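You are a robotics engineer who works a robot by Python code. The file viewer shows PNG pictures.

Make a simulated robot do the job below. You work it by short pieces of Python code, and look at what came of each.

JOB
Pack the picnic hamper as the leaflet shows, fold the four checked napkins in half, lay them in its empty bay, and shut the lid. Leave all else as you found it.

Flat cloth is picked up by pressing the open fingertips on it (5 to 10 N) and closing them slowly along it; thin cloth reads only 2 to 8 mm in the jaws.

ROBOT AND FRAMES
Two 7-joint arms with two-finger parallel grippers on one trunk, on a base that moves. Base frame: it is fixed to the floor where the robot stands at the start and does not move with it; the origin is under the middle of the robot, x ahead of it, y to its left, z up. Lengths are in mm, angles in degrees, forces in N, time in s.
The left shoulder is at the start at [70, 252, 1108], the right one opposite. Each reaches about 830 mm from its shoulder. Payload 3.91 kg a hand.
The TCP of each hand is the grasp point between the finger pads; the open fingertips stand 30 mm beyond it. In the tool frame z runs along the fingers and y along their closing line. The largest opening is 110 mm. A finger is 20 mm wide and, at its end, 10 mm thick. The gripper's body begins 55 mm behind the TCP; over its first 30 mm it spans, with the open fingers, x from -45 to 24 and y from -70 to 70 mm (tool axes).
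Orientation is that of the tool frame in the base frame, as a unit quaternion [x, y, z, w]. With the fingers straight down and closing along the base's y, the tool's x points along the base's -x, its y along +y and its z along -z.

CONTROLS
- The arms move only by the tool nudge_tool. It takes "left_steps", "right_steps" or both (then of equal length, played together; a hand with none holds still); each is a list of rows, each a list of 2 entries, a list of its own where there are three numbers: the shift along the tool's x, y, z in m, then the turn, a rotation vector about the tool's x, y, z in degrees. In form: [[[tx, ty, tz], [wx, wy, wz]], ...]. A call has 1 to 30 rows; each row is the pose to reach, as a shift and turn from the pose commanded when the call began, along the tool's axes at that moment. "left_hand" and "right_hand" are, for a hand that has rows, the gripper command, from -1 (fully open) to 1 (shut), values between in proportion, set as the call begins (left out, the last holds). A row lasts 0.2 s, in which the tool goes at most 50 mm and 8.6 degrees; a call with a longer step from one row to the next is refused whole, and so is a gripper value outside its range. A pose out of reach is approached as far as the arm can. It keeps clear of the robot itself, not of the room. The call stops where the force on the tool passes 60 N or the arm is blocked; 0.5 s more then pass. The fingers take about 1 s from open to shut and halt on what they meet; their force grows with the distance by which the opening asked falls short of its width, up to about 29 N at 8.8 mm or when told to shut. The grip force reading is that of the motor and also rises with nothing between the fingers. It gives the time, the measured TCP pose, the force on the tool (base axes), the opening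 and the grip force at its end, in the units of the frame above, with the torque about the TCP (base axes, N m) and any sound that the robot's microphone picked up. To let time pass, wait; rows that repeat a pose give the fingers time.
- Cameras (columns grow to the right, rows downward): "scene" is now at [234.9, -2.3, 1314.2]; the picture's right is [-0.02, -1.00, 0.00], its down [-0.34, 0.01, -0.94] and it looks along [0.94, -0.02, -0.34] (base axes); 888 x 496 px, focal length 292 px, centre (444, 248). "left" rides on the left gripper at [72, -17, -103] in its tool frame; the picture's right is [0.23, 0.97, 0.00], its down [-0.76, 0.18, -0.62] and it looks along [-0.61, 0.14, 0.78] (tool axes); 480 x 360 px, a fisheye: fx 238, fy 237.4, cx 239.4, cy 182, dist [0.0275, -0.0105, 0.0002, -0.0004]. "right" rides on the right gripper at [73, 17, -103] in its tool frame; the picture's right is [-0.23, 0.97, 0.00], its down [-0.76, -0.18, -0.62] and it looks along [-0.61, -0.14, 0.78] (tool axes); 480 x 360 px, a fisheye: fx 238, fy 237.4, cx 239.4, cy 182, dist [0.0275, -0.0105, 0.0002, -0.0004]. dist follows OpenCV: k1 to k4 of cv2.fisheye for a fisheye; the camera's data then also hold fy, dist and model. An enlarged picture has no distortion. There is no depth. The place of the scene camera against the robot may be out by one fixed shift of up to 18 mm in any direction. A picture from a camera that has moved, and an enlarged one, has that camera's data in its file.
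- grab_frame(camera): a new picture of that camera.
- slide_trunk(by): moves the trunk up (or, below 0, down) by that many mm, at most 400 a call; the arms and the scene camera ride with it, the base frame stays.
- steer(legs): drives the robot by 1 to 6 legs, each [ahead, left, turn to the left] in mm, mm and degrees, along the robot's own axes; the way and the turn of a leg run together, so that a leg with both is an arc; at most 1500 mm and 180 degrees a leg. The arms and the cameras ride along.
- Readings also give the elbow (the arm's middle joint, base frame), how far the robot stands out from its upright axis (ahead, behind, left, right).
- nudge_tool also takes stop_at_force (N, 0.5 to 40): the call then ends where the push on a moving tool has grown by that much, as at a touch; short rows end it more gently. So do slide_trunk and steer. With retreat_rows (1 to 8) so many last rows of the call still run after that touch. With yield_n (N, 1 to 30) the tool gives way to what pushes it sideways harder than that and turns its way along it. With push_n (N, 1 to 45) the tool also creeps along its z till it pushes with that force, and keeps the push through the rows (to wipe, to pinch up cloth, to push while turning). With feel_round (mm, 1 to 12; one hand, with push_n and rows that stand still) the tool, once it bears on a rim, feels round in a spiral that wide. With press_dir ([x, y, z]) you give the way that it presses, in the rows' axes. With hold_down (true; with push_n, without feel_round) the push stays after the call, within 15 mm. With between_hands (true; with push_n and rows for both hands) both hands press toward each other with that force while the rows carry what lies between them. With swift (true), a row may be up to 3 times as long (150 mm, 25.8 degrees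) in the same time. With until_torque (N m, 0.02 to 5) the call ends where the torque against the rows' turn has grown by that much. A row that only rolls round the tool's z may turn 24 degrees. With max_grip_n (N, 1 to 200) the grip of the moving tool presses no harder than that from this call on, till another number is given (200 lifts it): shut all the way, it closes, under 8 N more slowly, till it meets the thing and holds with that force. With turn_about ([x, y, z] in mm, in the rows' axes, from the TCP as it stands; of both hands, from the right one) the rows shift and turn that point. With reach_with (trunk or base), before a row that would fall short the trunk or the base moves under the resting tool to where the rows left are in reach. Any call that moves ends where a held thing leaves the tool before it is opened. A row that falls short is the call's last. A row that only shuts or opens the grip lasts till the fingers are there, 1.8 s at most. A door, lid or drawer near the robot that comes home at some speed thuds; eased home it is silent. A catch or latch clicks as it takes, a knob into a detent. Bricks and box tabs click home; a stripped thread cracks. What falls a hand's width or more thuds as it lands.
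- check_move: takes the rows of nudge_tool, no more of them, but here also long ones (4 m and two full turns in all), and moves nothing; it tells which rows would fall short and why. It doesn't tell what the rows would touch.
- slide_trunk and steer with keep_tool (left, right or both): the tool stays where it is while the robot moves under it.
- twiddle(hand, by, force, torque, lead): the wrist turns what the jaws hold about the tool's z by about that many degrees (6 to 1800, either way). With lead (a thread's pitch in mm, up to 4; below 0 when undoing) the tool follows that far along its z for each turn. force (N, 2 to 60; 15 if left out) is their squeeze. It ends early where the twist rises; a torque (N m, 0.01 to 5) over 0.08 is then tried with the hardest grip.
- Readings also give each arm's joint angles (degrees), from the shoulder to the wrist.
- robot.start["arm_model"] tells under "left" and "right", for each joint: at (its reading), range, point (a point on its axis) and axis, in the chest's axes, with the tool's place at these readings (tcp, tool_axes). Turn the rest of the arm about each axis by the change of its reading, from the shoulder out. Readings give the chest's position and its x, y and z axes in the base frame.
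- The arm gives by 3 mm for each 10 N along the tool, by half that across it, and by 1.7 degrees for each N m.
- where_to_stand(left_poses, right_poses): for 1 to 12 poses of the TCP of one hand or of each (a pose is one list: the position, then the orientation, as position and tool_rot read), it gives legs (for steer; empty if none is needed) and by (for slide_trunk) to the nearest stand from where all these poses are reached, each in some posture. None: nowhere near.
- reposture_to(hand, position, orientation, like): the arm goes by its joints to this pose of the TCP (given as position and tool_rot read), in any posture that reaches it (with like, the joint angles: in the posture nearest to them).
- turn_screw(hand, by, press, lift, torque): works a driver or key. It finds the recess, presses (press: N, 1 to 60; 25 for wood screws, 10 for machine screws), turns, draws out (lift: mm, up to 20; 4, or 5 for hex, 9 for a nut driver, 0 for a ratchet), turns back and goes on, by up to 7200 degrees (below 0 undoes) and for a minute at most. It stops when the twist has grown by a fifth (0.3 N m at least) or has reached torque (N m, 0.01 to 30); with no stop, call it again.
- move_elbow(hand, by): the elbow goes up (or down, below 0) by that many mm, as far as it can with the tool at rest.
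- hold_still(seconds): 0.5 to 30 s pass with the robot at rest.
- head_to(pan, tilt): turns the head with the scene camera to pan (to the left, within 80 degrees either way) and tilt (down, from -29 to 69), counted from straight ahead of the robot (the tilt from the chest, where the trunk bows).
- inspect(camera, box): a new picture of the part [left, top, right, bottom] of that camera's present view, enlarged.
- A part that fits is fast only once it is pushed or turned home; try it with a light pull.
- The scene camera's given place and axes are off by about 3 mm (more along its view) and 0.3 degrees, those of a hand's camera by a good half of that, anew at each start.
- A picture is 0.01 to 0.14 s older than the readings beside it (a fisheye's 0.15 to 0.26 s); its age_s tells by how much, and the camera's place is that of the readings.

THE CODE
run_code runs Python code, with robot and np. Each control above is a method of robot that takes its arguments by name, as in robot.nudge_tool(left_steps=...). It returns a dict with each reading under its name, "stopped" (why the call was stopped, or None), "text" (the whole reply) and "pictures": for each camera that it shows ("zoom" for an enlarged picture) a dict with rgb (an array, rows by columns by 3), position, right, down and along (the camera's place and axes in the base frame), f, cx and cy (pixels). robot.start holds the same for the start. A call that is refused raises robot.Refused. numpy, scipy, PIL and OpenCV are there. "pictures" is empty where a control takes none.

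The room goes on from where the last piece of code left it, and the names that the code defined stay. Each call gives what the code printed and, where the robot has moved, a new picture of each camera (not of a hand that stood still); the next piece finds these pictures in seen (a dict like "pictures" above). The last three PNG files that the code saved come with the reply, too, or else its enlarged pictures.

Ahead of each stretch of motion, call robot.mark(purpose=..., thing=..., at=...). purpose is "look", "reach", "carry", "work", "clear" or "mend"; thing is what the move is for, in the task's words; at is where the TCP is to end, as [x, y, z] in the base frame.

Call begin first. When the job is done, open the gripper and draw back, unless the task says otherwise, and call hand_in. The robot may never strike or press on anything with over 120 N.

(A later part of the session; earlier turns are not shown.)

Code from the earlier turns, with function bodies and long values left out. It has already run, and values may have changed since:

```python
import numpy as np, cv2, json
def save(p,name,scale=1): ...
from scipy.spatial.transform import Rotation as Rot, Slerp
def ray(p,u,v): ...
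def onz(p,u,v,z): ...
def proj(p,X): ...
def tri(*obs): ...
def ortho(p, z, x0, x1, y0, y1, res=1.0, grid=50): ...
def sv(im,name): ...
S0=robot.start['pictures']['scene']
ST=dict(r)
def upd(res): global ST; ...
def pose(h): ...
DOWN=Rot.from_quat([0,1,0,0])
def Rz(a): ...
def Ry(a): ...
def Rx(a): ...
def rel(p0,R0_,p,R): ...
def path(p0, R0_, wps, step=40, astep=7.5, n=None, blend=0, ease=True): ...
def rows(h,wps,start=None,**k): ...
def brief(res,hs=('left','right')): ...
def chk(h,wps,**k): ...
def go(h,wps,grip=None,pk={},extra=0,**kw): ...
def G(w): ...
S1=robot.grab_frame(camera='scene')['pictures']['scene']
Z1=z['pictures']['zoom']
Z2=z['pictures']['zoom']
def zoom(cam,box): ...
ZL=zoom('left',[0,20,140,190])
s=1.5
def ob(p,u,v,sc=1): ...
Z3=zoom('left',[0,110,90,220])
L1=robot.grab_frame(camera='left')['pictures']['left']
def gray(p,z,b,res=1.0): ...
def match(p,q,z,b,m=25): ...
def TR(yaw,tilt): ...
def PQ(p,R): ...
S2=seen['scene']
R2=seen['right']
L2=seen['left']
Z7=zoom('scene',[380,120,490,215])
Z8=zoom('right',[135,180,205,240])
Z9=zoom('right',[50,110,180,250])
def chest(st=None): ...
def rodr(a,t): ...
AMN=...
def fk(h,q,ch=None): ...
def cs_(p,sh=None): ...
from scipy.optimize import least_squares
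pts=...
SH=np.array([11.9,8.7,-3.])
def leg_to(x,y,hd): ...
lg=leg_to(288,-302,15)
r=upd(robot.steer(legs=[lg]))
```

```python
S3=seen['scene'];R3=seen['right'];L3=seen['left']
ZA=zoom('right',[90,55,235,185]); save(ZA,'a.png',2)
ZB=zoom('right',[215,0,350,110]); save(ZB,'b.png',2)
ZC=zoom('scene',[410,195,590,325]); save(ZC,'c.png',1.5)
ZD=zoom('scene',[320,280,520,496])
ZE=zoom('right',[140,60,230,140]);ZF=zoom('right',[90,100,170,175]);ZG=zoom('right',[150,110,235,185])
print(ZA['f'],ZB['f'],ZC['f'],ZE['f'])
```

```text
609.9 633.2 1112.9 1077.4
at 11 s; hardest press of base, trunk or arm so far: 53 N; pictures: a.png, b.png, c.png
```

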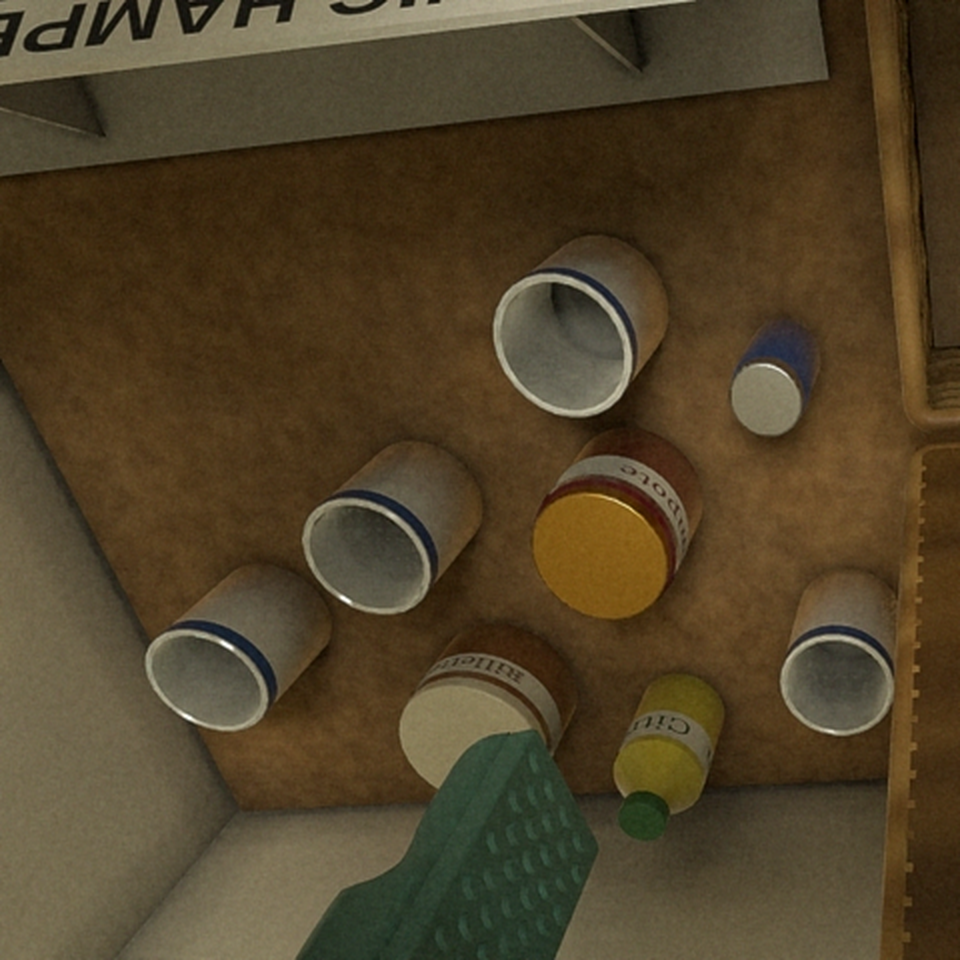

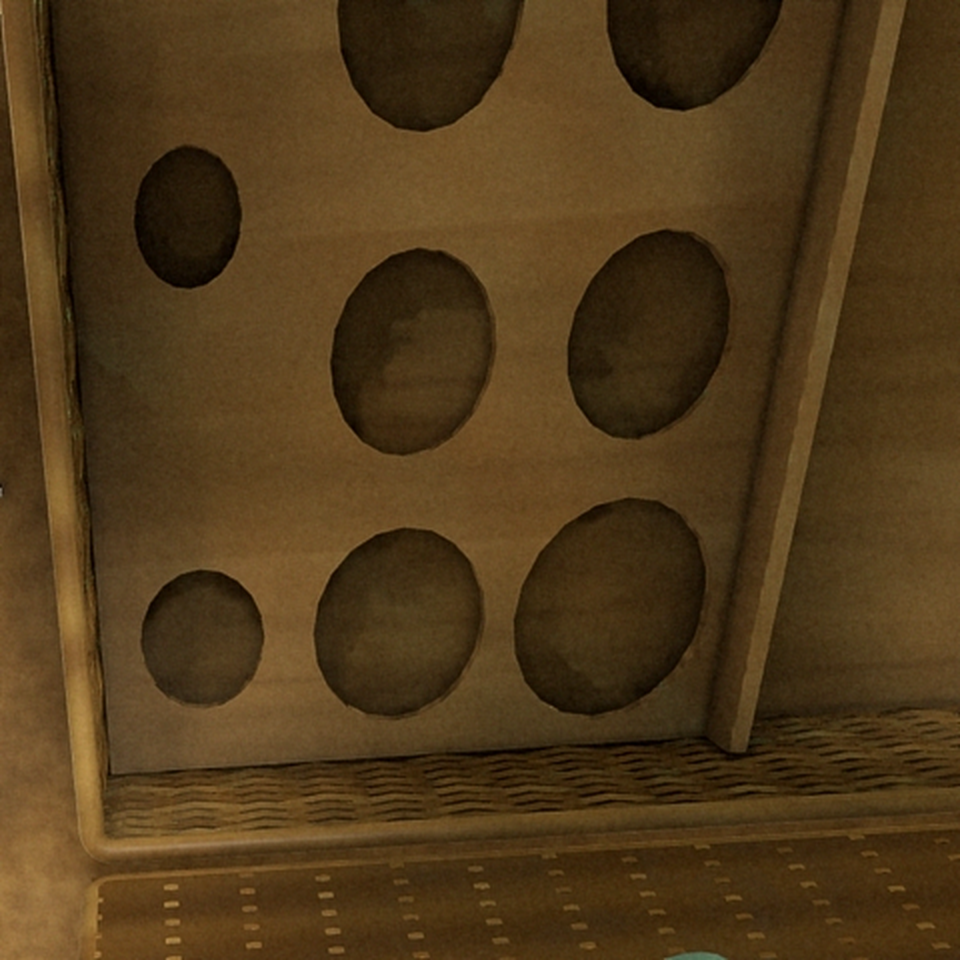

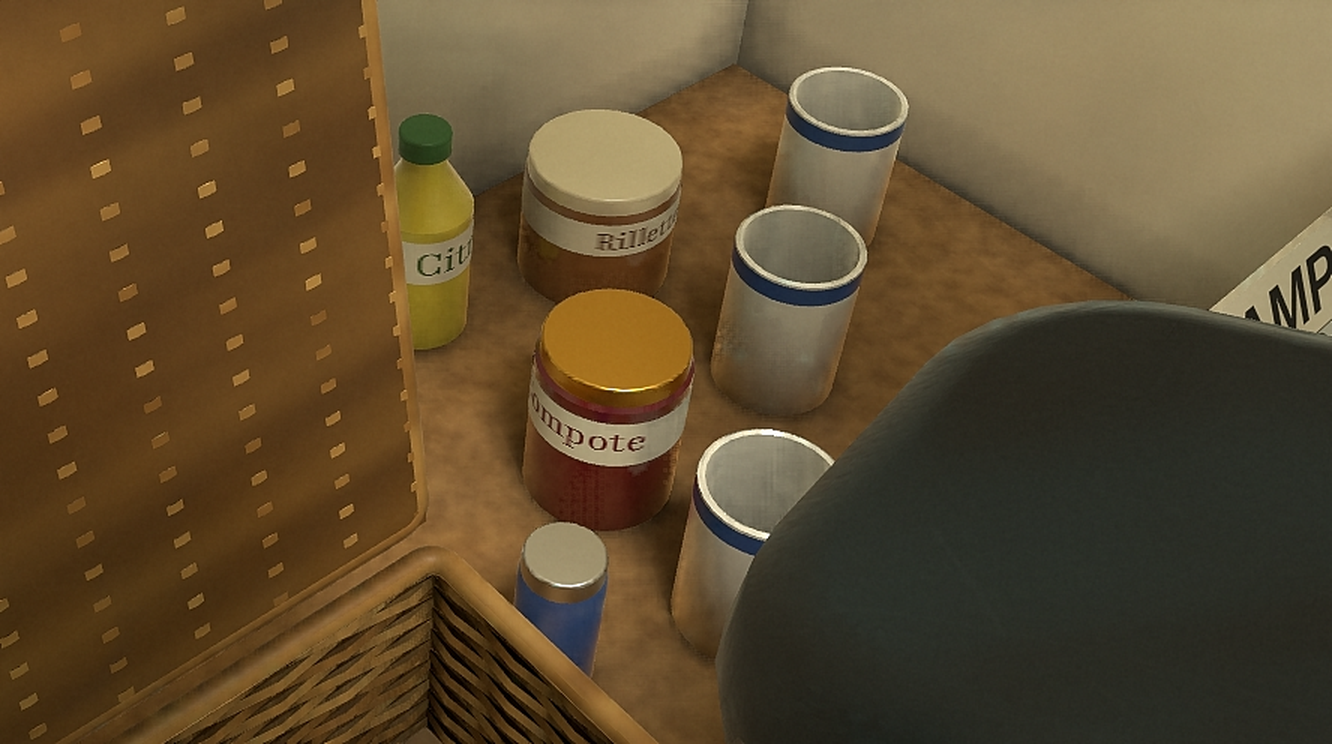

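```python
SP={'S0':[S0],'S1':[S1,Z1,Z2],'S2':[S2,Z7],'S3':[S3,ZC,ZD],'L1':[L1,ZL,Z3],'L2':[L2],'R2':[R2,Z8,Z9],'R3':[R3,ZA,ZB,ZE,ZF,ZG],'L3':[L3]}
def grp(p):
    for k,v in SP.items():
        if any(p is q for q in v): return k
P2={nm:(a+b,z) for nm,a,b,z in pts if nm not in('sock2','holeB','holeS')}
def add(nm,obs,z=None):
    if nm in P2: P2[nm]=(P2[nm][0]+obs,P2[nm][1])
    else: P2[nm]=(obs,z)
add('cupA',[ob(ZA,565,345,2),ob(ZC,768,483,s)])
add('cupB',[ob(ZA,368,555,2),ob(ZC,800,248,s),ob(Z7,751,339,s),ob(Z2,737,268,s)])
add('cupC',[ob(ZA,208,679,2),ob(ZC,848,102,s),ob(Z7,781,229,s),ob(Z2,760,171,s)])
add('gold',[ob(ZA,601,555,2),ob(ZC,617,340,s)])
add('cream',[ob(ZA,472,735,2),ob(ZC,605,156,s),ob(Z7,554,304,s),ob(Z2,526,243,s)])
add('bottle',[ob(ZA,643,818,2),ob(ZC,426,130,s)])
add('salt',[ob(ZA,767,399,2),ob(ZC,565,555,s),ob(Z8,503,352,s)])
add('hamperBR',[ob(ZA,920,412,2),ob(ZC,432,560,s)])
add('corner',[ob(ZA,238,809,2),ob(ZC,737,66,s),ob(Z7,680,265,s),ob(Z2,643,234,s)])
add('holeB',[ob(Z1,261,794,2),ob(Z3,228,220,s),ob(R2,207,184),ob(ZB,202,638,2),ob(S3,458,351)])
add('holeG',[ob(Z1,129,886,2),ob(Z3,390,237,s),ob(ZB,399,622,2),ob(S3,423.5,378)])
add('holeS',[ob(Z1,522,907,2),ob(ZL,186,492,s),ob(R2,189.5,150.5),ob(ZB,188,217,2)])
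add('divtop',[ob(Z3,660,372,s),ob(ZB,738,752,2),ob(S3,335,398),ob(S1,341,230)])
add('lidTR',[ob(S2,378,67),ob(S3,440,124),ob(R3,220,217)])
add('lidTL',[ob(S2,152,118),ob(S1,95,16),ob(L3,250,209)])
add('hamperBL',[ob(S0,502,346),ob(S3,191,460),ob(L3,256,62),ob(R3,405,95)])
add('hamperFL',[ob(S1,371,346),ob(S2,358,362),ob(ZL,488,432,s),ob(R2,325,89)])
names=list(P2);gs=list(SP)
hd={'S0':0,'S1':0,'S2':0,'S3':15}
def camadj(p,x):
    g=grp(p);k=gs.index(g);d=x[3+6*k:9+6*k];q=dict(p)
    q['position']=p['position']+d[:3]+(Rz(hd[g]).apply(x[:3]) if g in hd else 0)
    Rr=Rot.from_rotvec(d[3:],degrees=True)
    for a in('right','down','along'): q[a]=Rr.apply(p[a])
    return q
N0=3+6*len(gs)
RAYS={nm:[(grp(p),)+ray(p,u,v)+(p['f'],) for p,u,v in P2[nm][0]] for nm in names}
def resid(x,pr=False):
    out=[];RM={g:Rot.from_rotvec(x[6+6*k:9+6*k],degrees=True).as_matrix() for k,g in enumerate(gs)}
    TT={g:x[3+6*k:6+6*k]+(Rz(hd[g]).apply(x[:3]) if g in hd else 0) for k,g in enumerate(gs)}
    for i,nm in enumerate(names):
        X=x[N0+3*i:N0+3+3*i];rr=[]
        for g,o,d,f in RAYS[nm]:
            e=np.cross(X-o-TT[g],RM[g]@d); rr.append(e); out+=list(e/(0.8 if f>550 else 2.5))
        if P2[nm][1]: out.append((X[2]-P2[nm][1])/4)
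        if pr: print(nm,X.round(1),np.linalg.norm(rr,axis=1).round(1))
    for k,g in enumerate(gs):
        d=x[3+6*k:9+6*k]; w=0.3 if g=='R3' else 1
        out+=list(d[:3]/(3*w))+list(d[3:]/0.25)
    return out
x0=np.r_[SH,np.zeros(N0-3),np.ravel([tri(*P2[n][0])[0] for n in names])]
f=least_squares(resid,x0,loss='soft_l1'); print(f.x[:3].round(1),f.cost); resid(f.x,True); print(dict(zip(gs,f.x[3:N0].reshape(-1,6).round(1).tolist())))
XB=f.x; PT={nm:f.x[N0+3*i:N0+3+3*i] for i,nm in enumerate(names)}
```

```text
[11.3  1.5 -4. ] 37.680148650959225
leaf TL [ 589.6 -617.3 1067.3] [0.1 0.5 0.5]
leaf TR [  640.3 -1033.6  1067.3] [3.5 0.2]
cupA [ 727.5 -724.9  888.2] [0.6 0.7 1.2 1.7 0.4 0.7]
gold [ 823.2 -724.7  891.7] [0.6 0.2 1.4 0.3 0.4]
hamperBR [ 736.6 -565.4  938.5] [0.4 0.2 0.2 5.1 1.6 1.1]
hamperFR [ 438.7 -585.7  943. ] [0.9 1.  1.2]
sock [ 401.  -574.3  800.9] [2.5 1.5 0.1]
leafBR [  493.3 -1053.4   807.5] [0.2 0.2]
redFR [ 380.4 -110.2  804.5] [1.  3.4 0.6 3.3]
redBR [ 638.6 -100.5  796.8] [0.7 1.9 3.1 2.5 3.4]
greenBR [925.8 -72.8 799.5] [1.3 0.2 3.1 1.7]
cupB [ 828.1 -839.9  888.2] [0.1 0.1 0.1 0.1]
cupC [ 899.3 -943.   889. ] [0.1 0.1 0.1 0.1]
cream [ 940.9 -817.6  878. ] [3.3 1.  0.4 0.5]
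bottle [ 956.8 -716.   926. ] [0.1 0.1]
salt [ 750.4 -639.9  878.1] [0.8 0.8 0.7]
corner [ 1047.2 -1021.3   799.3] [0.9 0.5 0.3 0.4]
holeB [ 679.1 -524.3  841.2] [0.1 0.9 3.2 0.1 0.7]
holeG [ 670.8 -439.1  840.9] [0.6 1.  0.4 1.5]
holeS [ 542.  -536.5  841. ] [0.2 0.4 2.8 0.5]
divtop [ 711.2 -289.3  869.4] [1.1 0.6 2.  2.8]
lidTR [ 806.  -566.9 1242.1] [1.1 0.4 0.9]
lidTL [ 755.6 -113.2 1245. ] [1.1 1.2 1.4]
hamperBL [ 692.6 -121.5  947.6] [5.9 2.5 1.1 3.4]
hamperFL [ 398.6 -146.4  933.1] [2.5 1.1 0.2 2.1]
{'S0': [0.1, 0.6, -0.4, 0.1, -0.0, 0.1], 'S1': [-0.3, 0.5, 0.3, 0.1, 0.0, 0.1], 'S2': [0.6, 0.7, -0.7, 0.0, -0.0, 0.1], 'S3': [-0.0, -2.3, 0.8, 0.1, -0.0, 0.2], 'L1': [-3.2, -0.3, 0.3, -0.1, 0.1, -0.2], 'L2': [-0.9, -3.6, -1.9, -0.2, 0.1, -0.6], 'R2': [-0.7, 0.8, 0.1, 0.1, -0.1, -0.1], 'R3': [0.2, 0.2, 0.1, 0.1, -0.1, -0.1], 'L3': [0.7, -0.5, -0.9, 0.0, -0.0, -0.0]}
at 11 s; hardest press of base, trunk or arm so far: 53 N; pictures: none, as the robot has not moved
```

```python
from scipy.ndimage import map_coordinates
def fitcirc(p,c,z,r0,dr=5,sign=0,ang=None,it=3,ch=None,ret=False):
    g=p['rgb'].astype(float); g=g.mean(2) if ch is None else g@np.array(ch,float)
    g=cv2.GaussianBlur(g,(0,0),0.8)
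    a=np.radians(np.arange(0,360,4) if ang is None else ang); c=np.array(c[:2],float); r=r0
    for k in range(it):
        rs=np.arange(r-dr,r+dr,0.1)
        P=np.stack([c[0]+np.outer(np.cos(a),rs),c[1]+np.outer(np.sin(a),rs),np.full((len(a),len(rs)),z)],-1)
        uv=proj(p,P.reshape(-1,3)); v=map_coordinates(g,[uv[:,1],uv[:,0]],order=1,cval=np.nan).reshape(len(a),-1)
        d=v[:,8:]-v[:,:-8]; d=np.abs(d) if sign==0 else d*sign
        ok=~np.isnan(d).any(1); j=np.nanargmax(np.where(np.isnan(d),0,d),1)+4
        E=P[np.arange(len(a)),j,:2][ok]
        f=least_squares(lambda x:np.linalg.norm(E-x[:2],axis=1)-x[2],[*c,r],loss='cauchy',f_scale=0.4)
        c=f.x[:2];r=f.x[2];dr=max(2.0,dr*0.6)
    return c.round(1),round(2*r,1),round(float(np.median(np.abs(f.fun))),2),int(ok.sum())
HOL={}
for nm,uv,r0 in [('B',(202,638),24),('G',(399,622),36),('C',(610,607),42),('S',(188,217),19),('MR',(412,351),31),('ML',(649,334),31),('FR',(428,10),31),('FL',(695,-5),31)]:
    c=onz(ZB,uv[0]/2,uv[1]/2,841); o=fitcirc(ZB,c,841,r0,7,sign=1); HOL[nm]=o; print(nm,c.round(),o)
for nm,r0,sg in [('cupA',28,-1),('cupB',28,-1),('cupC',28,-1),('gold',31,-1),('cream',37,-1),('salt',15,-1),('bottle',11,0)]:
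    print(nm,PT[nm].round(1),fitcirc(ZA,PT[nm],PT[nm][2],r0,4,sg),fitcirc(camadj(ZC,XB),PT[nm],PT[nm][2],r0,4,0))
print('cupD',fitcirc(ZA,onz(ZA,837/2,684/2,888.4),888.4,28,4,-1))
def circ(im,p,c,z,r,sc,col=(0,255,255)):
    a=np.linspace(0,2*np.pi,60); uv=proj(p,np.stack([c[0]+r*np.cos(a),c[1]+r*np.sin(a),np.full(60,z)],1))
    cv2.polylines(im,[np.round(((uv+0.5)*sc-0.5)*8).astype(np.int32)],True,col,1,cv2.LINE_AA,3)
def big(p,sc): return cv2.resize(p['rgb'],None,fx=sc,fy=sc,interpolation=cv2.INTER_CUBIC)
sv(ortho(R3,940,350,800,-650,-80,0.6,50),'a.png')
for nm,p in (('b',ZA),('c',camadj(ZC,XB))):
    sc=2 if nm=='b' else 1.5; im=big(p,sc)
    for k,r_,zs in [('cupA',28,[800]),('cupB',28,[800]),('cupC',28,[800]),('gold',33,[800,875]),('cream',39,[800,862]),('salt',16,[800]),('bottle',22,[800,888])]:
        for z in zs: circ(im,p,PT[k],z,r_,sc)
    sv(im,nm+'.png')
```

```text
B [ 678. -525.  841.] (array([ 678.9, -525.3]), np.float64(53.2), 0.16, 90)
G [ 669. -441.  841.] (array([ 670.6, -441.2]), np.float64(71.8), 0.35, 90)
C [ 661. -351.  841.] (array([ 662.6, -351.6]), np.float64(80.9), 0.36, 90)
S [ 541. -537.  841.] (array([ 541.8, -537.6]), np.float64(39.1), 0.11, 90)
MR [ 577. -449.  841.] (array([ 578.7, -449.1]), np.float64(63.0), 0.12, 90)
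ML [ 570. -359.  841.] (array([ 570.7, -359.9]), np.float64(61.1), 0.3, 90)
FR [ 486. -458.  841.] (array([ 485., -458.]), np.float64(61.8), 0.16, 46)
FL [ 480. -368.  841.] (array([ 478., -368.]), np.float64(59.6), 0.24, 42)
cupA [ 727.5 -724.9  888.2] (array([ 727.3, -727.3]), np.float64(59.9), 0.15, 90) (array([ 728.5, -726.4]), np.float64(58.5), 0.43, 90)
cupB [ 828.1 -839.9  888.2] (array([ 828.7, -841.7]), np.float64(60.1), 0.2, 90) (array([ 829.3, -841.4]), np.float64(60.2), 0.22, 90)
cupC [ 899.3 -943.   889. ] (array([ 899.9, -945. ]), np.float64(60.0), 0.21, 90) (array([ 899.3, -943. ]), np.float64(58.7), 0.3, 90)
gold [ 823.2 -724.7  891.7] (array([ 823.7, -726.2]), np.float64(64.4), 0.12, 90) (array([ 824.3, -726. ]), np.float64(65.2), 0.18, 90)
cream [ 940.9 -817.6  878. ] (array([ 941.6, -817.2]), np.float64(82.7), 0.58, 90) (array([ 944.1, -819.9]), np.float64(77.5), 0.2, 90)
salt [ 750.4 -639.9  878.1] (array([ 750.4, -641.2]), np.float64(32.2), 0.15, 90) (array([ 750.1, -639.8]), np.float64(32.6), 0.2, 90)
bottle [ 956.8 -716.   926. ] (array([ 957.6, -717.9]), np.float64(25.0), 0.22, 90) (array([ 957.8, -715.9]), np.float64(24.9), 0.2, 90)
cupD (array([ 893.4, -613.8]), np.float64(60.1), 0.11, 90)
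at 11 s; hardest press of base, trunk or arm so far: 53 N; pictures: a.png, b.png, c.png
```

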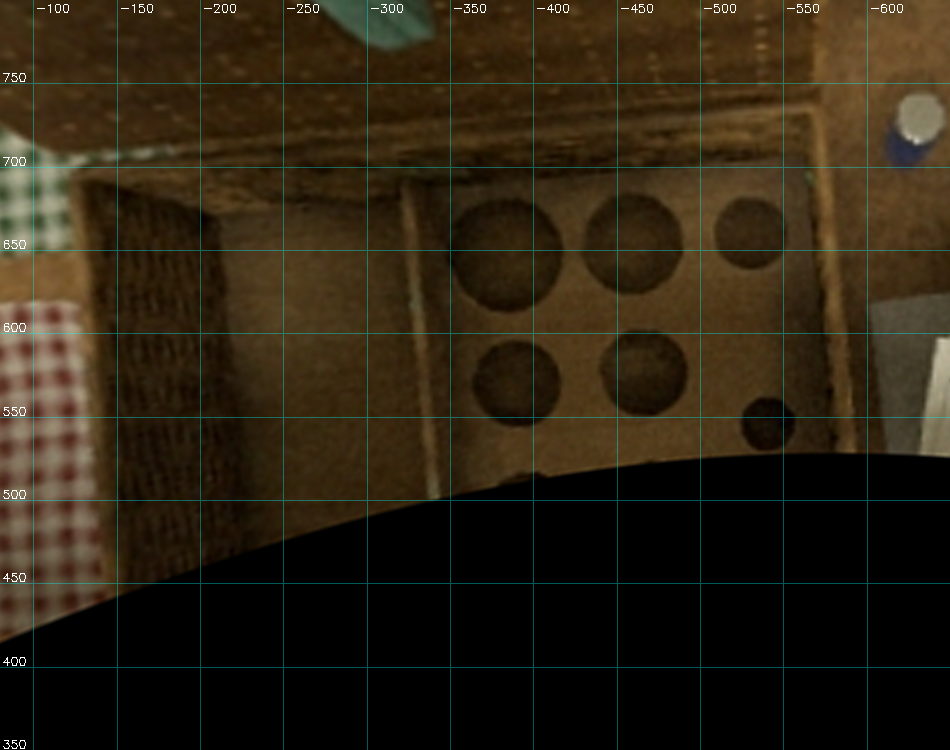

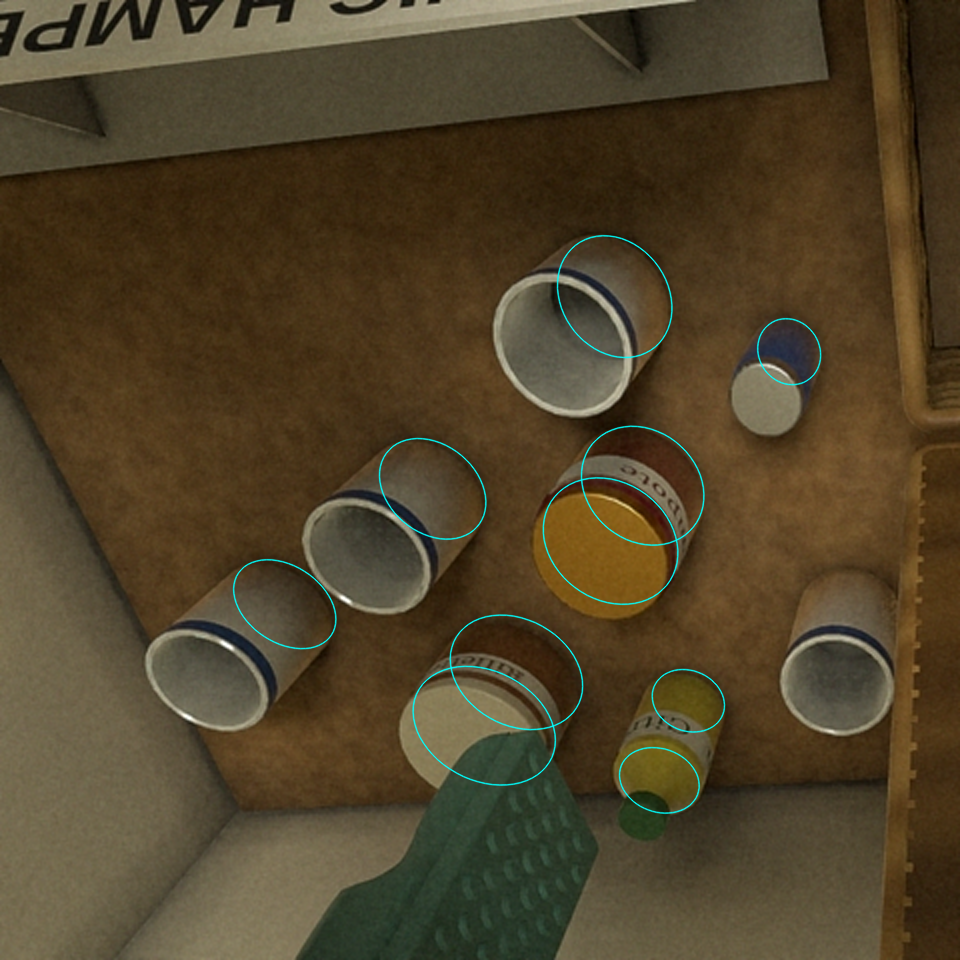

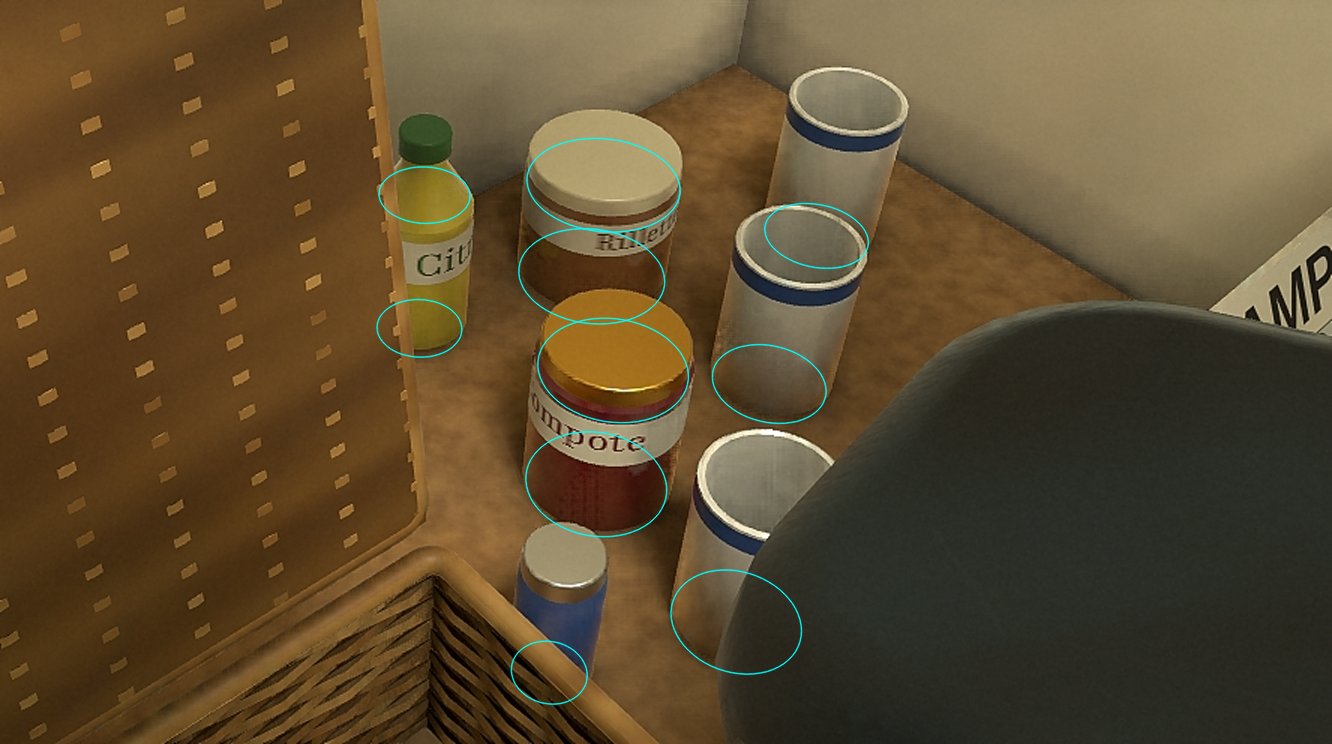

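```python
TA=5.0
def toT(P): return Rz(-TA).apply(P)
def frT(P): return Rz(TA).apply(P)
def ikstep(h,q,p,R,ch=None,k0=0.0):
    q=np.array(q,float);m=AMN[h];Rm=R.as_matrix()
    for it in range(25):
        pp,RR,pts_,axs=fk(h,q,ch)
        e=np.r_[(p-pp)/1000,Rot.from_matrix(Rm@RR.T).as_rotvec()*0.3]
        if np.linalg.norm(e)<2e-4: break
        J=np.vstack([np.cross(axs,(pp-pts_)/1000).T,axs.T*0.3]); W=np.ones(7)
        for _ in range(3):
            Jw=J*W; dq=W*(Jw.T@np.linalg.solve(Jw@Jw.T+1e-4*np.eye(6),e))
            bad=((q+np.degrees(dq)>m['rg'][:,1])&(dq>0)|(q+np.degrees(dq)<m['rg'][:,0])&(dq<0))&(W>0)
            if not bad.any(): break
            W[bad]=0
        q=q+np.clip(np.degrees(dq),-10,10)
    return q,np.linalg.norm(e)*1000
q=robot.start['left_joint angles'];ch0=chest(robot.start)
for p,R in path(np.array([367.8,-9.5,1321.6]),DOWN,[([440.9,45.3,1179.9],DOWN)],step=10): q,e=ikstep('left',q,p,R,ch0)
print(q.round(1),'true [152.7, 17.8, -87.7, 88.8, -57.7, 102.3, -104.7]',fk('left',q,ch0)[2][3].round())
def boxpts(x,y,z,st=8):
    g=[np.linspace(a,b,max(2,int((b-a)/st)+1)) for a,b in(x,y,z)]
    P=np.stack(np.meshgrid(*g,indexing='ij'),-1).reshape(-1,3)
    on=sum((P[:,i]==g[i][0])|(P[:,i]==g[i][-1]) for i in range(3))>0
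    return P[on]
def handpts(h,w):
    sy=1 if h=='right' else -1
    F=np.vstack([boxpts((-10,10),(w/2,w/2+10),(3,30),5),boxpts((-10,10),(w/2,w/2+16),(-55,3),6)]); F=np.vstack([F,F*[1,-1,1]])
    B=np.vstack([boxpts((-45,24),(-70,70),(-85,-55)),boxpts((-45,35),(-72,72),(-135,-85),10)])
    C=boxpts((45,98),(sy*17-27,sy*17+27),(-135,-88),10)
    return {'fing':F,'body':B,'cam':C}
def sdbox(P,lo,hi):
    d=np.maximum(np.array(lo)-P,P-np.array(hi)); return np.linalg.norm(np.maximum(d,0),axis=1)+np.minimum(d.max(1),0)
def sdcyl(P,c,r_,z0,z1):
    d=np.stack([np.linalg.norm(P[:,:2]-c[:2],axis=1)-r_,np.maximum(z0-P[:,2],P[:,2]-z1)],1); return np.linalg.norm(np.maximum(d,0),axis=1)+np.minimum(d.max(1),0)
IT={'bottle':[np.array([957.6,-717.5]),24,926],'gold':[np.array([824,-726.]),34,892],'cream':[np.array([944,-820.]),39.5,878],'salt':[np.array([750.3,-641]),17,878],
    'cupA':[np.array([727.7,-727]),30,888.5],'cupB':[np.array([829,-841.6]),30,888.5],'cupC':[np.array([899.8,-944.5]),30,888.5],'cupD':[np.array([893.4,-613.8]),30,888.5]}
LID=[103.0]
def obst(P,skip=()):
    T=toT(P);o={}
    o['walls']=np.minimum(np.minimum(954-T[:,0],T[:,1]+1108),392-T[:,1])
    o['table']=sdbox(T,(345,-1108,760),(954,392,802))
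    o['hR']=sdbox(T,(378,-631,800),(689,-618,945));o['hL']=sdbox(T,(378,-187,800),(689,-174,945))
    o['hF']=sdbox(T,(378,-631,800),(391,-174,945));o['hB']=sdbox(T,(676,-631,800),(689,-174,945))
    o['plate']=sdbox(T,(385,-625,800),(682,-350,841));o['div']=sdbox(T,(385,-353,800),(682,-347,870));o['floor']=sdbox(T,(385,-625,800),(682,-180,809))
    a=np.radians(LID[0]);du=T[:,0]-688;dz=T[:,2]-947
    Lc=np.stack([-du*np.cos(a)+dz*np.sin(a),T[:,1],du*np.sin(a)+dz*np.cos(a)],1)
    o['lid']=np.minimum(sdbox(Lc,(0,-632,-5),(306,-173,10)),sdbox(Lc,(300,-428,-3),(335,-378,10)))
    a=np.arctan2(1067-803,535-398);du=T[:,0]-398;dz=T[:,2]-803
    o['leaflet']=sdbox(np.stack([du*np.cos(a)+dz*np.sin(a),T[:,1],-du*np.sin(a)+dz*np.cos(a)],1),(0,-1095,-6),(299,-664,2))
    for k,(c,r_,zt) in IT.items():
        if k not in skip: o[k]=sdcyl(P,c,r_,800,zt)
    return o
def clear(h,poses,w,skip=(),held=None,q=None,ch=None,thr=25,pr=True):
    q=np.array(ST[h+'_joint angles'] if q is None else q,float);HP=handpts(h,w);best={};emax=0;pp,RR=fk(h,q,ch)[:2];RR=Rot.from_matrix(RR);qs=[]
    if held is not None: HP['held']=held
    for i,(p,R) in enumerate(poses):
        for p1,R1_ in path(pp,RR,[(p,R)],step=15,astep=4,ease=False): q,e=ikstep(h,q,p1,R1_,ch)
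        pp,RR=p,R; emax=max(emax,e); J=fk(h,q,ch)[2]; qs.append(q)
        parts={k:(R.apply(v)+p,0) for k,v in HP.items()}
        t=np.linspace(0,1,14)[:,None]
        parts['wrist']=(J[5]+t*(J[6]-J[5]),48);parts['fore']=(J[3]+t*(J[5]-J[3]),52);parts['upper']=(J[1]+t*(J[3]-J[1]),62)
        for k,(P,rad) in parts.items():
            for on,d in obst(P,skip).items():
                v=d.min()-rad
                if v<best.get((k,on),(1e9,))[0]: best[(k,on)]=(round(float(v)),i)
    if pr: print(len(poses),'rows; ik err %.1f'%emax,'q',q.round().tolist(),'elbow',J[3].round().tolist(),{k[0]+'/'+k[1]:v for k,v in sorted(best.items(),key=lambda kv:kv[1]) if v[0]<thr})
    return q
def grasp_pose(c,ztop,depth,yaw,tilt):
    R=TR(yaw,tilt); m=np.array([c[0],c[1],ztop-depth/2]); return m-R.apply([0,0,30-depth/2/np.cos(np.radians(tilt))]),R
for yaw in(-10,0,10):
    pg,Rg=grasp_pose(IT['bottle'][0],885,20,yaw,12)
    wp=[([740,-750,1250],TR(yaw,8)),(pg+[-15,-10,130],Rg),(pg,Rg)]
    print(pg.round(1)); clear('right',path(*pose('right'),wp,blend=40),75,skip=['bottle'],thr=60); chk('right',wp,blend=40)
```

```text
[ 152.9   17.9  -88.    88.9  -57.6  102.1 -105. ] true [152.7, 17.8, -87.7, 88.8, -57.7, 102.3, -104.7] [ 340.  326. 1290.]
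[ 953.6 -716.8  894.3]
18 rows; ik err 0.1 q [-58.0, 126.0, 31.0, 66.0, -64.0, 43.0, -154.0] elbow [657.0, -736.0, 1249.0] {'fing/cream': (15, 16), 'body/walls': (17, 17), 'fing/walls': (39, 17), 'wrist/walls': (46, 17), 'fing/cupD': (47, 17), 'fore/walls': (53, 17), 'body/cupD': (57, 17)}
18 rows: every row is in reach
[ 953.5 -717.5  894.3]
18 rows; ik err 0.2 q [-58.0, 126.0, 31.0, 65.0, -61.0, 42.0, -167.0] elbow [655.0, -739.0, 1247.0] {'fing/cream': (15, 17), 'body/walls': (28, 17), 'fing/cupD': (41, 17), 'fing/walls': (47, 17), 'wrist/walls': (47, 17), 'fore/walls': (54, 17), 'body/cupD': (56, 17)}
18 rows: every row is in reach
[ 953.6 -718.2  894.3]
18 rows; ik err 9.5 q [-66.0, 119.0, 50.0, 68.0, -75.0, 49.0, -172.0] elbow [637.0, -763.0, 1222.0] {'fing/cream': (14, 17), 'body/walls': (28, 17), 'fing/cupD': (38, 17), 'fing/walls': (47, 17), 'wrist/walls': (52, 17), 'body/cupD': (56, 17)}
18 rows: right hand would fall short: row 17, 18 (row 17: joint 1, 7 at its end (1 is at the shoulder); short by 20.0 mm and 1.0 degrees; another posture of the arm reaches the last pose; with reach_with the robot looks for a place from which the rows are in reach)
at 11 s; hardest press of base, trunk or arm so far: 53 N; pictures: scene
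```

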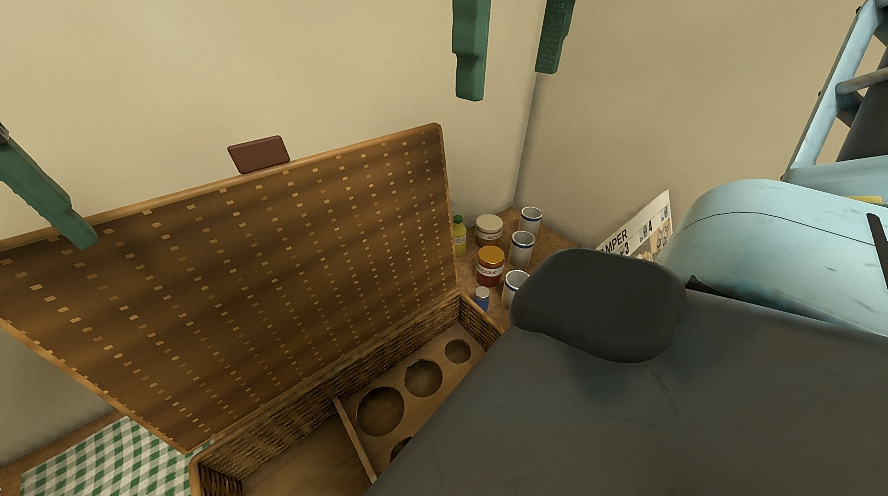

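```python
rng=np.random.default_rng(0)
def margin(h,q): return float(np.minimum(q-AMN[h]['rg'][:,0],AMN[h]['rg'][:,1]-q).min())
def iksols(h,p,R,n=60,ch=None):
    rg=AMN[h]['rg'];out=[]
    for _ in range(n):
        q=rg[:,0]+(rg[:,1]-rg[:,0])*rng.uniform(0.1,0.9,7)
        for k in range(3):
            q,e=ikstep(h,q,np.array(p,float),R,ch); q=np.clip(q,rg[:,0],rg[:,1])
        q,e=ikstep(h,q,np.array(p,float),R,ch)
        if e<0.5 and margin(h,q)>2 and all(np.abs(q-o).max()>12 for o in out): out.append(q)
    return sorted(out,key=lambda q:-margin(h,q))
for p,R in [([940,-720,1020],TR(0,12)),([662,-352,900],TR(15,20))]:
    print(p)
    for q in iksols('right',p,R,120)[:14]: print(q.round(),round(margin('right',q)),fk('right',q)[2][3].round())
```

```text
[940, -720, 1020]
[ 118.   70. -108.   76.   91.  -73.   21.] 39 [ 603. -796. 1236.]
[ 99.  70. -81.  76.  83. -80.  20.] 35 [ 602. -797. 1203.]
[ 89.  69. -68.  76.  79. -83.  20.] 32 [ 602. -795. 1186.]
[ 126.   69. -120.   76.   96.  -69.   20.] 27 [ 604. -793. 1252.]
[ 77.  67. -49.  76.  72. -89.  18.] 26 [ 603. -789. 1159.]
[-33. 122.  22.  76. 116. -54.  16.] 25 [ 616. -764. 1317.]
[119.   1. 110.  76.  83.  68. 120.] 24 [ 713. -487. 1280.]
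[-43. 115.  43.  76. 103. -63.  19.] 23 [ 608. -785. 1278.]
[129.   6. 124.  76.  67.  57. 123.] 23 [ 704. -515. 1327.]
[116.  -1. 105.  76. -92. -72. -61.] 22 [ 715. -480. 1262.]
[-30. 129.  10.  76. 129. -48.  11.] 18 [ 624. -742. 1342.]
[ 64.  58. -22.  76.  57. -99.  13.] 16 [ 611. -765. 1110.]
[ 110.   70.  -97.   76.  -92.   75. -159.] 13 [ 602. -797. 1223.]
[ 124.   69. -118.   76.  -85.   70. -159.] 13 [ 604. -794. 1249.]
[662, -352, 900]
[  80.   41.  -93.  134. -139.   91.  -86.] 10 [ 672. -668. 1096.]
[ 105.   36. -119.  134. -133.   76.  -71.] 10 [ 709. -633. 1194.]
[ 108.   34. -122.  134.   47.  -73.  111.] 10 [ 712. -625. 1208.]
[  90.   40. -103.  134.   44.  -85.   99.] 10 [ 689. -659. 1132.]
[ 63.  40. -75. 134.  36. -99.  83.] 10 [ 635. -672. 1036.]
[ 125.   21. -141.  134.   48.  -58.  127.] 6 [ 714. -557. 1295.]
[  10.  -19.  -15.  134.  -25. -109.   -3.] 4 [ 352. -430.  904.]
at 11 s; hardest press of base, trunk or arm so far: 53 N; pictures: none, as the robot has not moved
```

```python
def jclear(h,q0,q1,w=110,thr=80,n=25):
    HP=handpts(h,w);best={};tr=[]
    for i,t_ in enumerate(np.linspace(0,1,n)):
        q=np.array(q0)*(1-t_)+np.array(q1)*t_; p,R,J,_=fk(h,q); tr.append(p.round())
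        parts={k:(v@R.T+p,0) for k,v in HP.items()}; t=np.linspace(0,1,14)[:,None]
        parts['wrist']=(J[5]+t*(J[6]-J[5]),48);parts['fore']=(J[3]+t*(J[5]-J[3]),52);parts['upper']=(J[1]+t*(J[3]-J[1]),62)
        for k,(P,rad) in parts.items():
            for on,d in obst(P).items():
                v=d.min()-rad
                if v<best.get((k,on),(1e9,))[0]: best[(k,on)]=(round(float(v)),i)
    print([t.tolist() for t in tr[::4]]); print({k[0]+'/'+k[1]:v for k,v in sorted(best.items(),key=lambda kv:kv[1]) if v[0]<thr})
HO={'bottle':np.array([678.9,-525.3]),'gold':np.array([670.6,-441.]),'cream':np.array([662.8,-351.4]),'S':np.array([541.8,-537.6]),'MR':np.array([578.7,-449.1]),'ML':np.array([570.9,-359.5]),'FR':np.array([486.,-457.]),'FL':np.array([478.,-367.5])}
def heldpts(nm,pg,Rg):
    c,r_,zt=IT[nm];a=np.linspace(0,2*np.pi,24,endpoint=False)
    P=np.vstack([np.stack([c[0]+r_*np.cos(a),c[1]+r_*np.sin(a),np.full(24,z)],1) for z in np.linspace(803,min(zt,890),5)])
    return Rg.inv().apply(P-pg)
pA=np.array([915,-735,1040.]);RA=TR(-5,12)
q0=np.array(ST['right_joint angles'])
for g in ([105,70,-92,80,-92,75,-155],[105,70,-92,80,87,-77,20]):
    q1,e=ikstep('right',g,pA,RA); print(q1.round(),e); jclear('right',q0,q1)
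    q=q1
    for nm,zt,dep,yaw,tilt,yaw2,w in [('bottle',885,20,-3,12,5,47),('gold',892,32,-15,12,5,68),('cream',878,22,-20,18,8,78)]:
        pg,Rg=grasp_pose(IT[nm][0],zt,dep,yaw,tilt); pp,Rp=grasp_pose(HO[nm],zt+7,dep,yaw2,tilt)
        st=(fk('right',q)[0],Rot.from_matrix(fk('right',q)[1]))
        wp=([([650,-560,1060],TR(-5,tilt)),([720,-740,1060],Rg)] if nm!='bottle' else [])+[(pg+[-10,-5,120],Rg),(pg,Rg)]
        print(nm);q=clear('right',path(*st,wp,blend=30),w+24,skip=[nm],q=q,thr=30)
        wp=[(pg+[0,0,150],Rg),([740,-740,1075],Rg),([660,-600,1075],Rp),(pp+[0,0,150],Rp),(pp,Rp)]
        q=clear('right',path(pg,Rg,wp,blend=20),w+6,skip=[nm],q=q,thr=30)
        q=clear('right',path(pp,Rp,[(pp+[0,0,130],Rp)]),w+6,skip=[nm],q=q,pr=False)
```

```text
[ 109.   76.  -91.   82.  -95.   80. -153.] 0.04656066346405247
[[645.0, -546.0, 1356.0], [695.0, -635.0, 1338.0], [737.0, -712.0, 1286.0], [779.0, -756.0, 1210.0], [824.0, -763.0, 1131.0], [869.0, -748.0, 1070.0], [915.0, -735.0, 1040.0]]
{'body/walls': (62, 24)}
bottle
5 rows; ik err 0.1 q [94.0, 64.0, -96.0, 66.0, -93.0, 60.0, -158.0] elbow [626.0, -771.0, 1176.0] {'fing/cream': (17, 4), 'body/walls': (25, 4)}
20 rows; ik err 11.4 q [95.0, 75.0, -108.0, 139.0, -128.0, 72.0, -98.0] elbow [575.0, -815.0, 1186.0] {'fing/hR': (-6, 19), 'fore/leaflet': (2, 19), 'body/hR': (5, 19), 'body/walls': (25, 2), 'body/hB': (26, 19), 'body/lid': (27, 19), 'fing/cream': (28, 0), 'body/leaflet': (28, 17), 'fing/plate': (29, 19)}
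gold
13 rows; ik err 20.5 q [105.0, 84.0, -113.0, 101.0, -106.0, 58.0, -127.0] elbow [532.0, -841.0, 1204.0] {'fing/cupB': (25, 12)}
19 rows; ik err 18.7 q [102.0, 55.0, -116.0, 137.0, -127.0, 74.0, -80.0] elbow [659.0, -734.0, 1186.0] {'body/hB': (22, 18), 'fing/plate': (24, 18), 'body/lid': (26, 18)}
cream
18 rows; ik err 39.9 q [108.0, 68.0, -125.0, 63.0, -83.0, 45.0, -149.0] elbow [608.0, -791.0, 1205.0] {'fing/bottle': (10, 17), 'body/bottle': (12, 17)}
24 rows; ik err 38.3 q [112.0, 29.0, -128.0, 133.0, -129.0, 70.0, -58.0] elbow [718.0, -599.0, 1228.0] {'fing/div': (2, 23), 'fing/bottle': (19, 0), 'fing/plate': (19, 23), 'upper/lid': (25, 23), 'body/hB': (26, 23)}
[108.  76. -91.  82.  85. -80.  27.] 0.04630571317820677
[[645.0, -546.0, 1356.0], [689.0, -521.0, 1400.0], [778.0, -586.0, 1478.0], [889.0, -722.0, 1462.0], [975.0, -810.0, 1318.0], [986.0, -794.0, 1141.0], [915.0, -735.0, 1040.0]]
{'fing/walls': (-5, 19), 'body/walls': (47, 20)}
bottle
5 rows; ik err 0.1 q [93.0, 64.0, -95.0, 66.0, 87.0, -61.0, 22.0] elbow [626.0, -772.0, 1175.0] {'fing/cream': (17, 4), 'body/walls': (25, 4)}
20 rows; ik err 11.4 q [97.0, 75.0, -111.0, 139.0, 52.0, -71.0, 82.0] elbow [576.0, -815.0, 1188.0] {'fing/hR': (-6, 19), 'fore/leaflet': (3, 19), 'body/hR': (5, 19), 'body/walls': (25, 2), 'body/hB': (26, 19), 'body/lid': (27, 19), 'fing/cream': (28, 0), 'body/leaflet': (28, 17), 'fing/plate': (29, 19)}
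gold
13 rows; ik err 20.4 q [110.0, 84.0, -119.0, 101.0, 75.0, -57.0, 53.0] elbow [534.0, -841.0, 1207.0] {'fing/cupB': (25, 12)}
19 rows; ik err 18.7 q [110.0, 52.0, -125.0, 137.0, 54.0, -69.0, 104.0] elbow [670.0, -721.0, 1214.0] {'body/hB': (22, 18), 'fing/plate': (24, 18), 'body/lid': (26, 18)}
cream
18 rows; ik err 39.9 q [118.0, 64.0, -144.0, 63.0, 108.0, -39.0, 29.0] elbow [621.0, -780.0, 1226.0] {'fing/bottle': (10, 17), 'body/bottle': (12, 17)}
24 rows; ik err 38.3 q [128.0, 14.0, -145.0, 133.0, 51.0, -53.0, 138.0] elbow [709.0, -520.0, 1313.0] {'fing/div': (2, 23), 'fing/bottle': (19, 0), 'fing/plate': (19, 23), 'body/hB': (26, 23)}
at 11 s; hardest press of base, trunk or arm so far: 53 N; pictures: none, as the robot has not moved
```

```python
for j4 in (140,144):
    q=q0.copy();q[3]=j4;J=fk('right',q)[2];print(j4,np.linalg.norm(J[5]-J[1]))
pA=np.array([938,-718,1025.]);RA=TR(-4,8)
q1,e=ikstep('right',[105,70,-92,80,-92,75,-155],pA,RA); print(q1.round(),e); jclear('right',q0,q1)
robot.mark(purpose="reach",thing="lemon bottle",at=list(pA))
r=upd(robot.reposture_to(hand='right',position=[float(x) for x in pA],orientation=[float(x) for x in RA.as_quat()],like=[float(x) for x in q1])); brief(r); print(r['chest position'],r['robot x, y, heading'])
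```

```text
140 276.39625562021956
144 256.071984089096
[ 108.   68.  -92.   73.  -93.   82. -157.] 0.03373313129378544
[[645.0, -546.0, 1356.0], [699.0, -639.0, 1338.0], [746.0, -718.0, 1280.0], [793.0, -757.0, 1195.0], [841.0, -754.0, 1110.0], [889.0, -732.0, 1047.0], [938.0, -718.0, 1025.0]]
{'body/walls': (35, 24), 'wrist/walls': (53, 24), 'fore/walls': (56, 24), 'fing/walls': (58, 24), 'fing/bottle': (76, 24), 'upper/leaflet': (77, 21)}
t=15.9 stopped=None
 left p=[703.3, -148.2, 1280.3] q=[-0.129, 0.992, 0.0, 0.001] F=[0.1, -0.5, -0.3] T=[0.06, 0.02, 0.01] open=110.0 gf=0.1
   j=[125.1, 13.8, -70.2, 82.9, -73.7, 115.2, -104.2] elbow=[545.0, 78.1, 1330.9]
 right p=[938.5, -718.0, 1025.2] q=[0.037, 0.997, -0.001, 0.068] F=[0.1, 0.1, 0.3] T=[-0.01, 0.02, -0.01] open=110.0 gf=0.0
   j=[109.2, 68.0, -94.5, 72.0, -91.4, 80.9, -156.7] elbow=[612.0, -787.2, 1221.8] 
   hardest press of base, trunk or arm so far: 53 N
[305.3, -300.6, 1223.6] [286.4, -306.2, 15.0]
at 16 s; hardest press of base, trunk or arm so far: 53 N; pictures: scene, right
```

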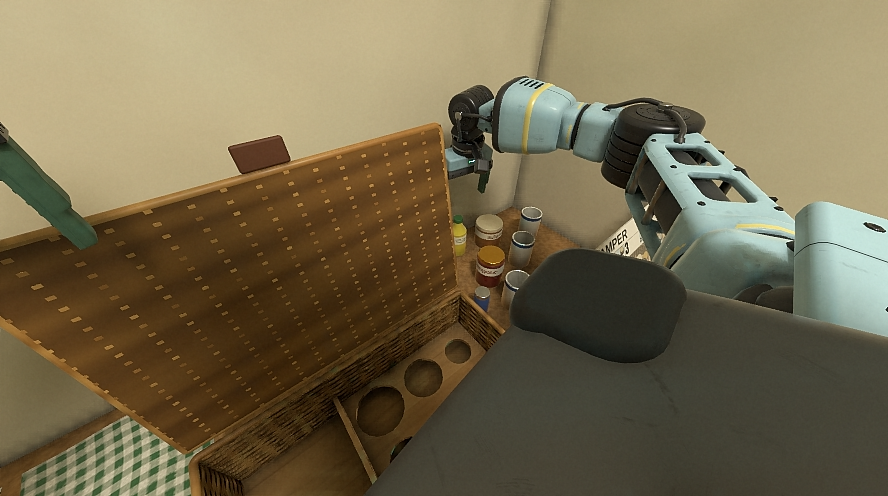

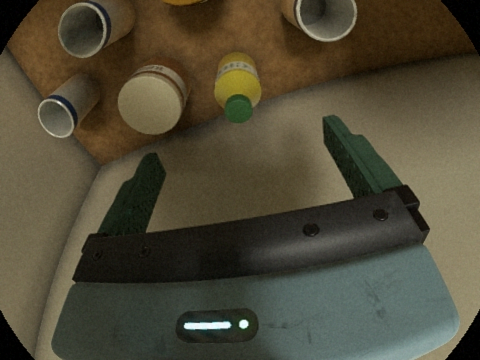

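```python
R4=seen['right']; S4=seen['scene']
Za=zoom('right',[195,40,285,135]); Zb=zoom('right',[105,45,200,145]); Zc=zoom('right',[30,0,140,145]); Zd=zoom('right',[270,0,370,60])
def capfit(p,c,z,r,ch=(-1,1,0)): return fitcirc(p,c,z,r,5,0,ch=ch)
for z in (922,926,930): print(z,fitcirc(Za,onz(R4,238,110,z),z,12.5,3,0),fitcirc(ZA,PT['bottle'],z,12.5,3,0))
for z in (874,878,882): print(z,fitcirc(Zb,onz(R4,151,104,z),z,38,4,-1),fitcirc(camadj(ZC,XB),[944,-820],z,38.5,3,0))
for nm,Z in(('cupB',Zc),('cupC',Zc),('cupD',Zd)):
    print(nm,IT[nm][0],fitcirc(Z,IT[nm][0],888.5,30,5,-1))
im=big(Za,1.8)
for z,r_ in((926,12.5),(912,12.5),(885,24),(803,24)): circ(im,Za,IT['bottle'][0],z,r_,1.8)
sv(im,'a.png')
Zs_=zoom('scene',[420,60,620,210]); im=big(Zs_,1.5); p,R=pose('right'); Za_=camadj(ZC,XB); Zq=dict(Zs_); 
for a in('position','right','down','along'): Zq[a]=Za_[a]
for k,v in handpts('right',110).items():
    for u in proj(Zq,R.apply(v)+p)[::3]: cv2.circle(im,(int(u[0]*1.5),int(u[1]*1.5)),1,(255,0,0) if k!='cam' else (255,255,0),-1)
sv(im,'b.png')
Zf=zoom('right',[110,90,400,230]); im=big(Zf,2)
for y in(-65,-55,55,65):
    for x in(-10,10):
        for z in (30,0):
            u=proj(Zf,p+R.apply([x,y,z]))[0]; cv2.circle(im,(int(u[0]*2),int(u[1]*2)),2,(255,0,0),-1)
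sv(im,'c.png')
```

```text
922 (array([ 960.7, -721.8]), np.float64(25.3), 0.2, 90) (array([ 956.8, -717.4]), np.float64(32.0), 0.75, 90)
926 (array([ 958.6, -721.2]), np.float64(24.8), 0.22, 90) (array([ 957.6, -717.9]), np.float64(25.0), 0.21, 90)
930 (array([ 956.3, -720.7]), np.float64(24.3), 0.21, 90) (array([ 954.7, -716.6]), np.float64(24.8), 0.22, 90)
874 (array([ 941.5, -821.5]), np.float64(78.5), 0.32, 90) (array([ 948. , -823.5]), np.float64(78.1), 0.21, 90)
878 (array([ 941.5, -820.9]), np.float64(79.9), 0.51, 90) (array([ 944.1, -819.9]), np.float64(77.5), 0.2, 90)
882 (array([ 940.1, -818.8]), np.float64(78.8), 0.51, 90) (array([ 940.2, -816. ]), np.float64(76.8), 0.18, 90)
cupB [ 829.  -841.6] (array([ 827.4, -841.9]), np.float64(59.3), 0.1, 90)
cupC [ 899.8 -944.5] (array([ 896.7, -945. ]), np.float64(59.1), 0.19, 90)
cupD [ 893.4 -613.8] (array([ 895.6, -614.7]), np.float64(60.5), 0.09, 73)
at 16 s; hardest press of base, trunk or arm so far: 53 N; pictures: a.png, b.png, c.png
```

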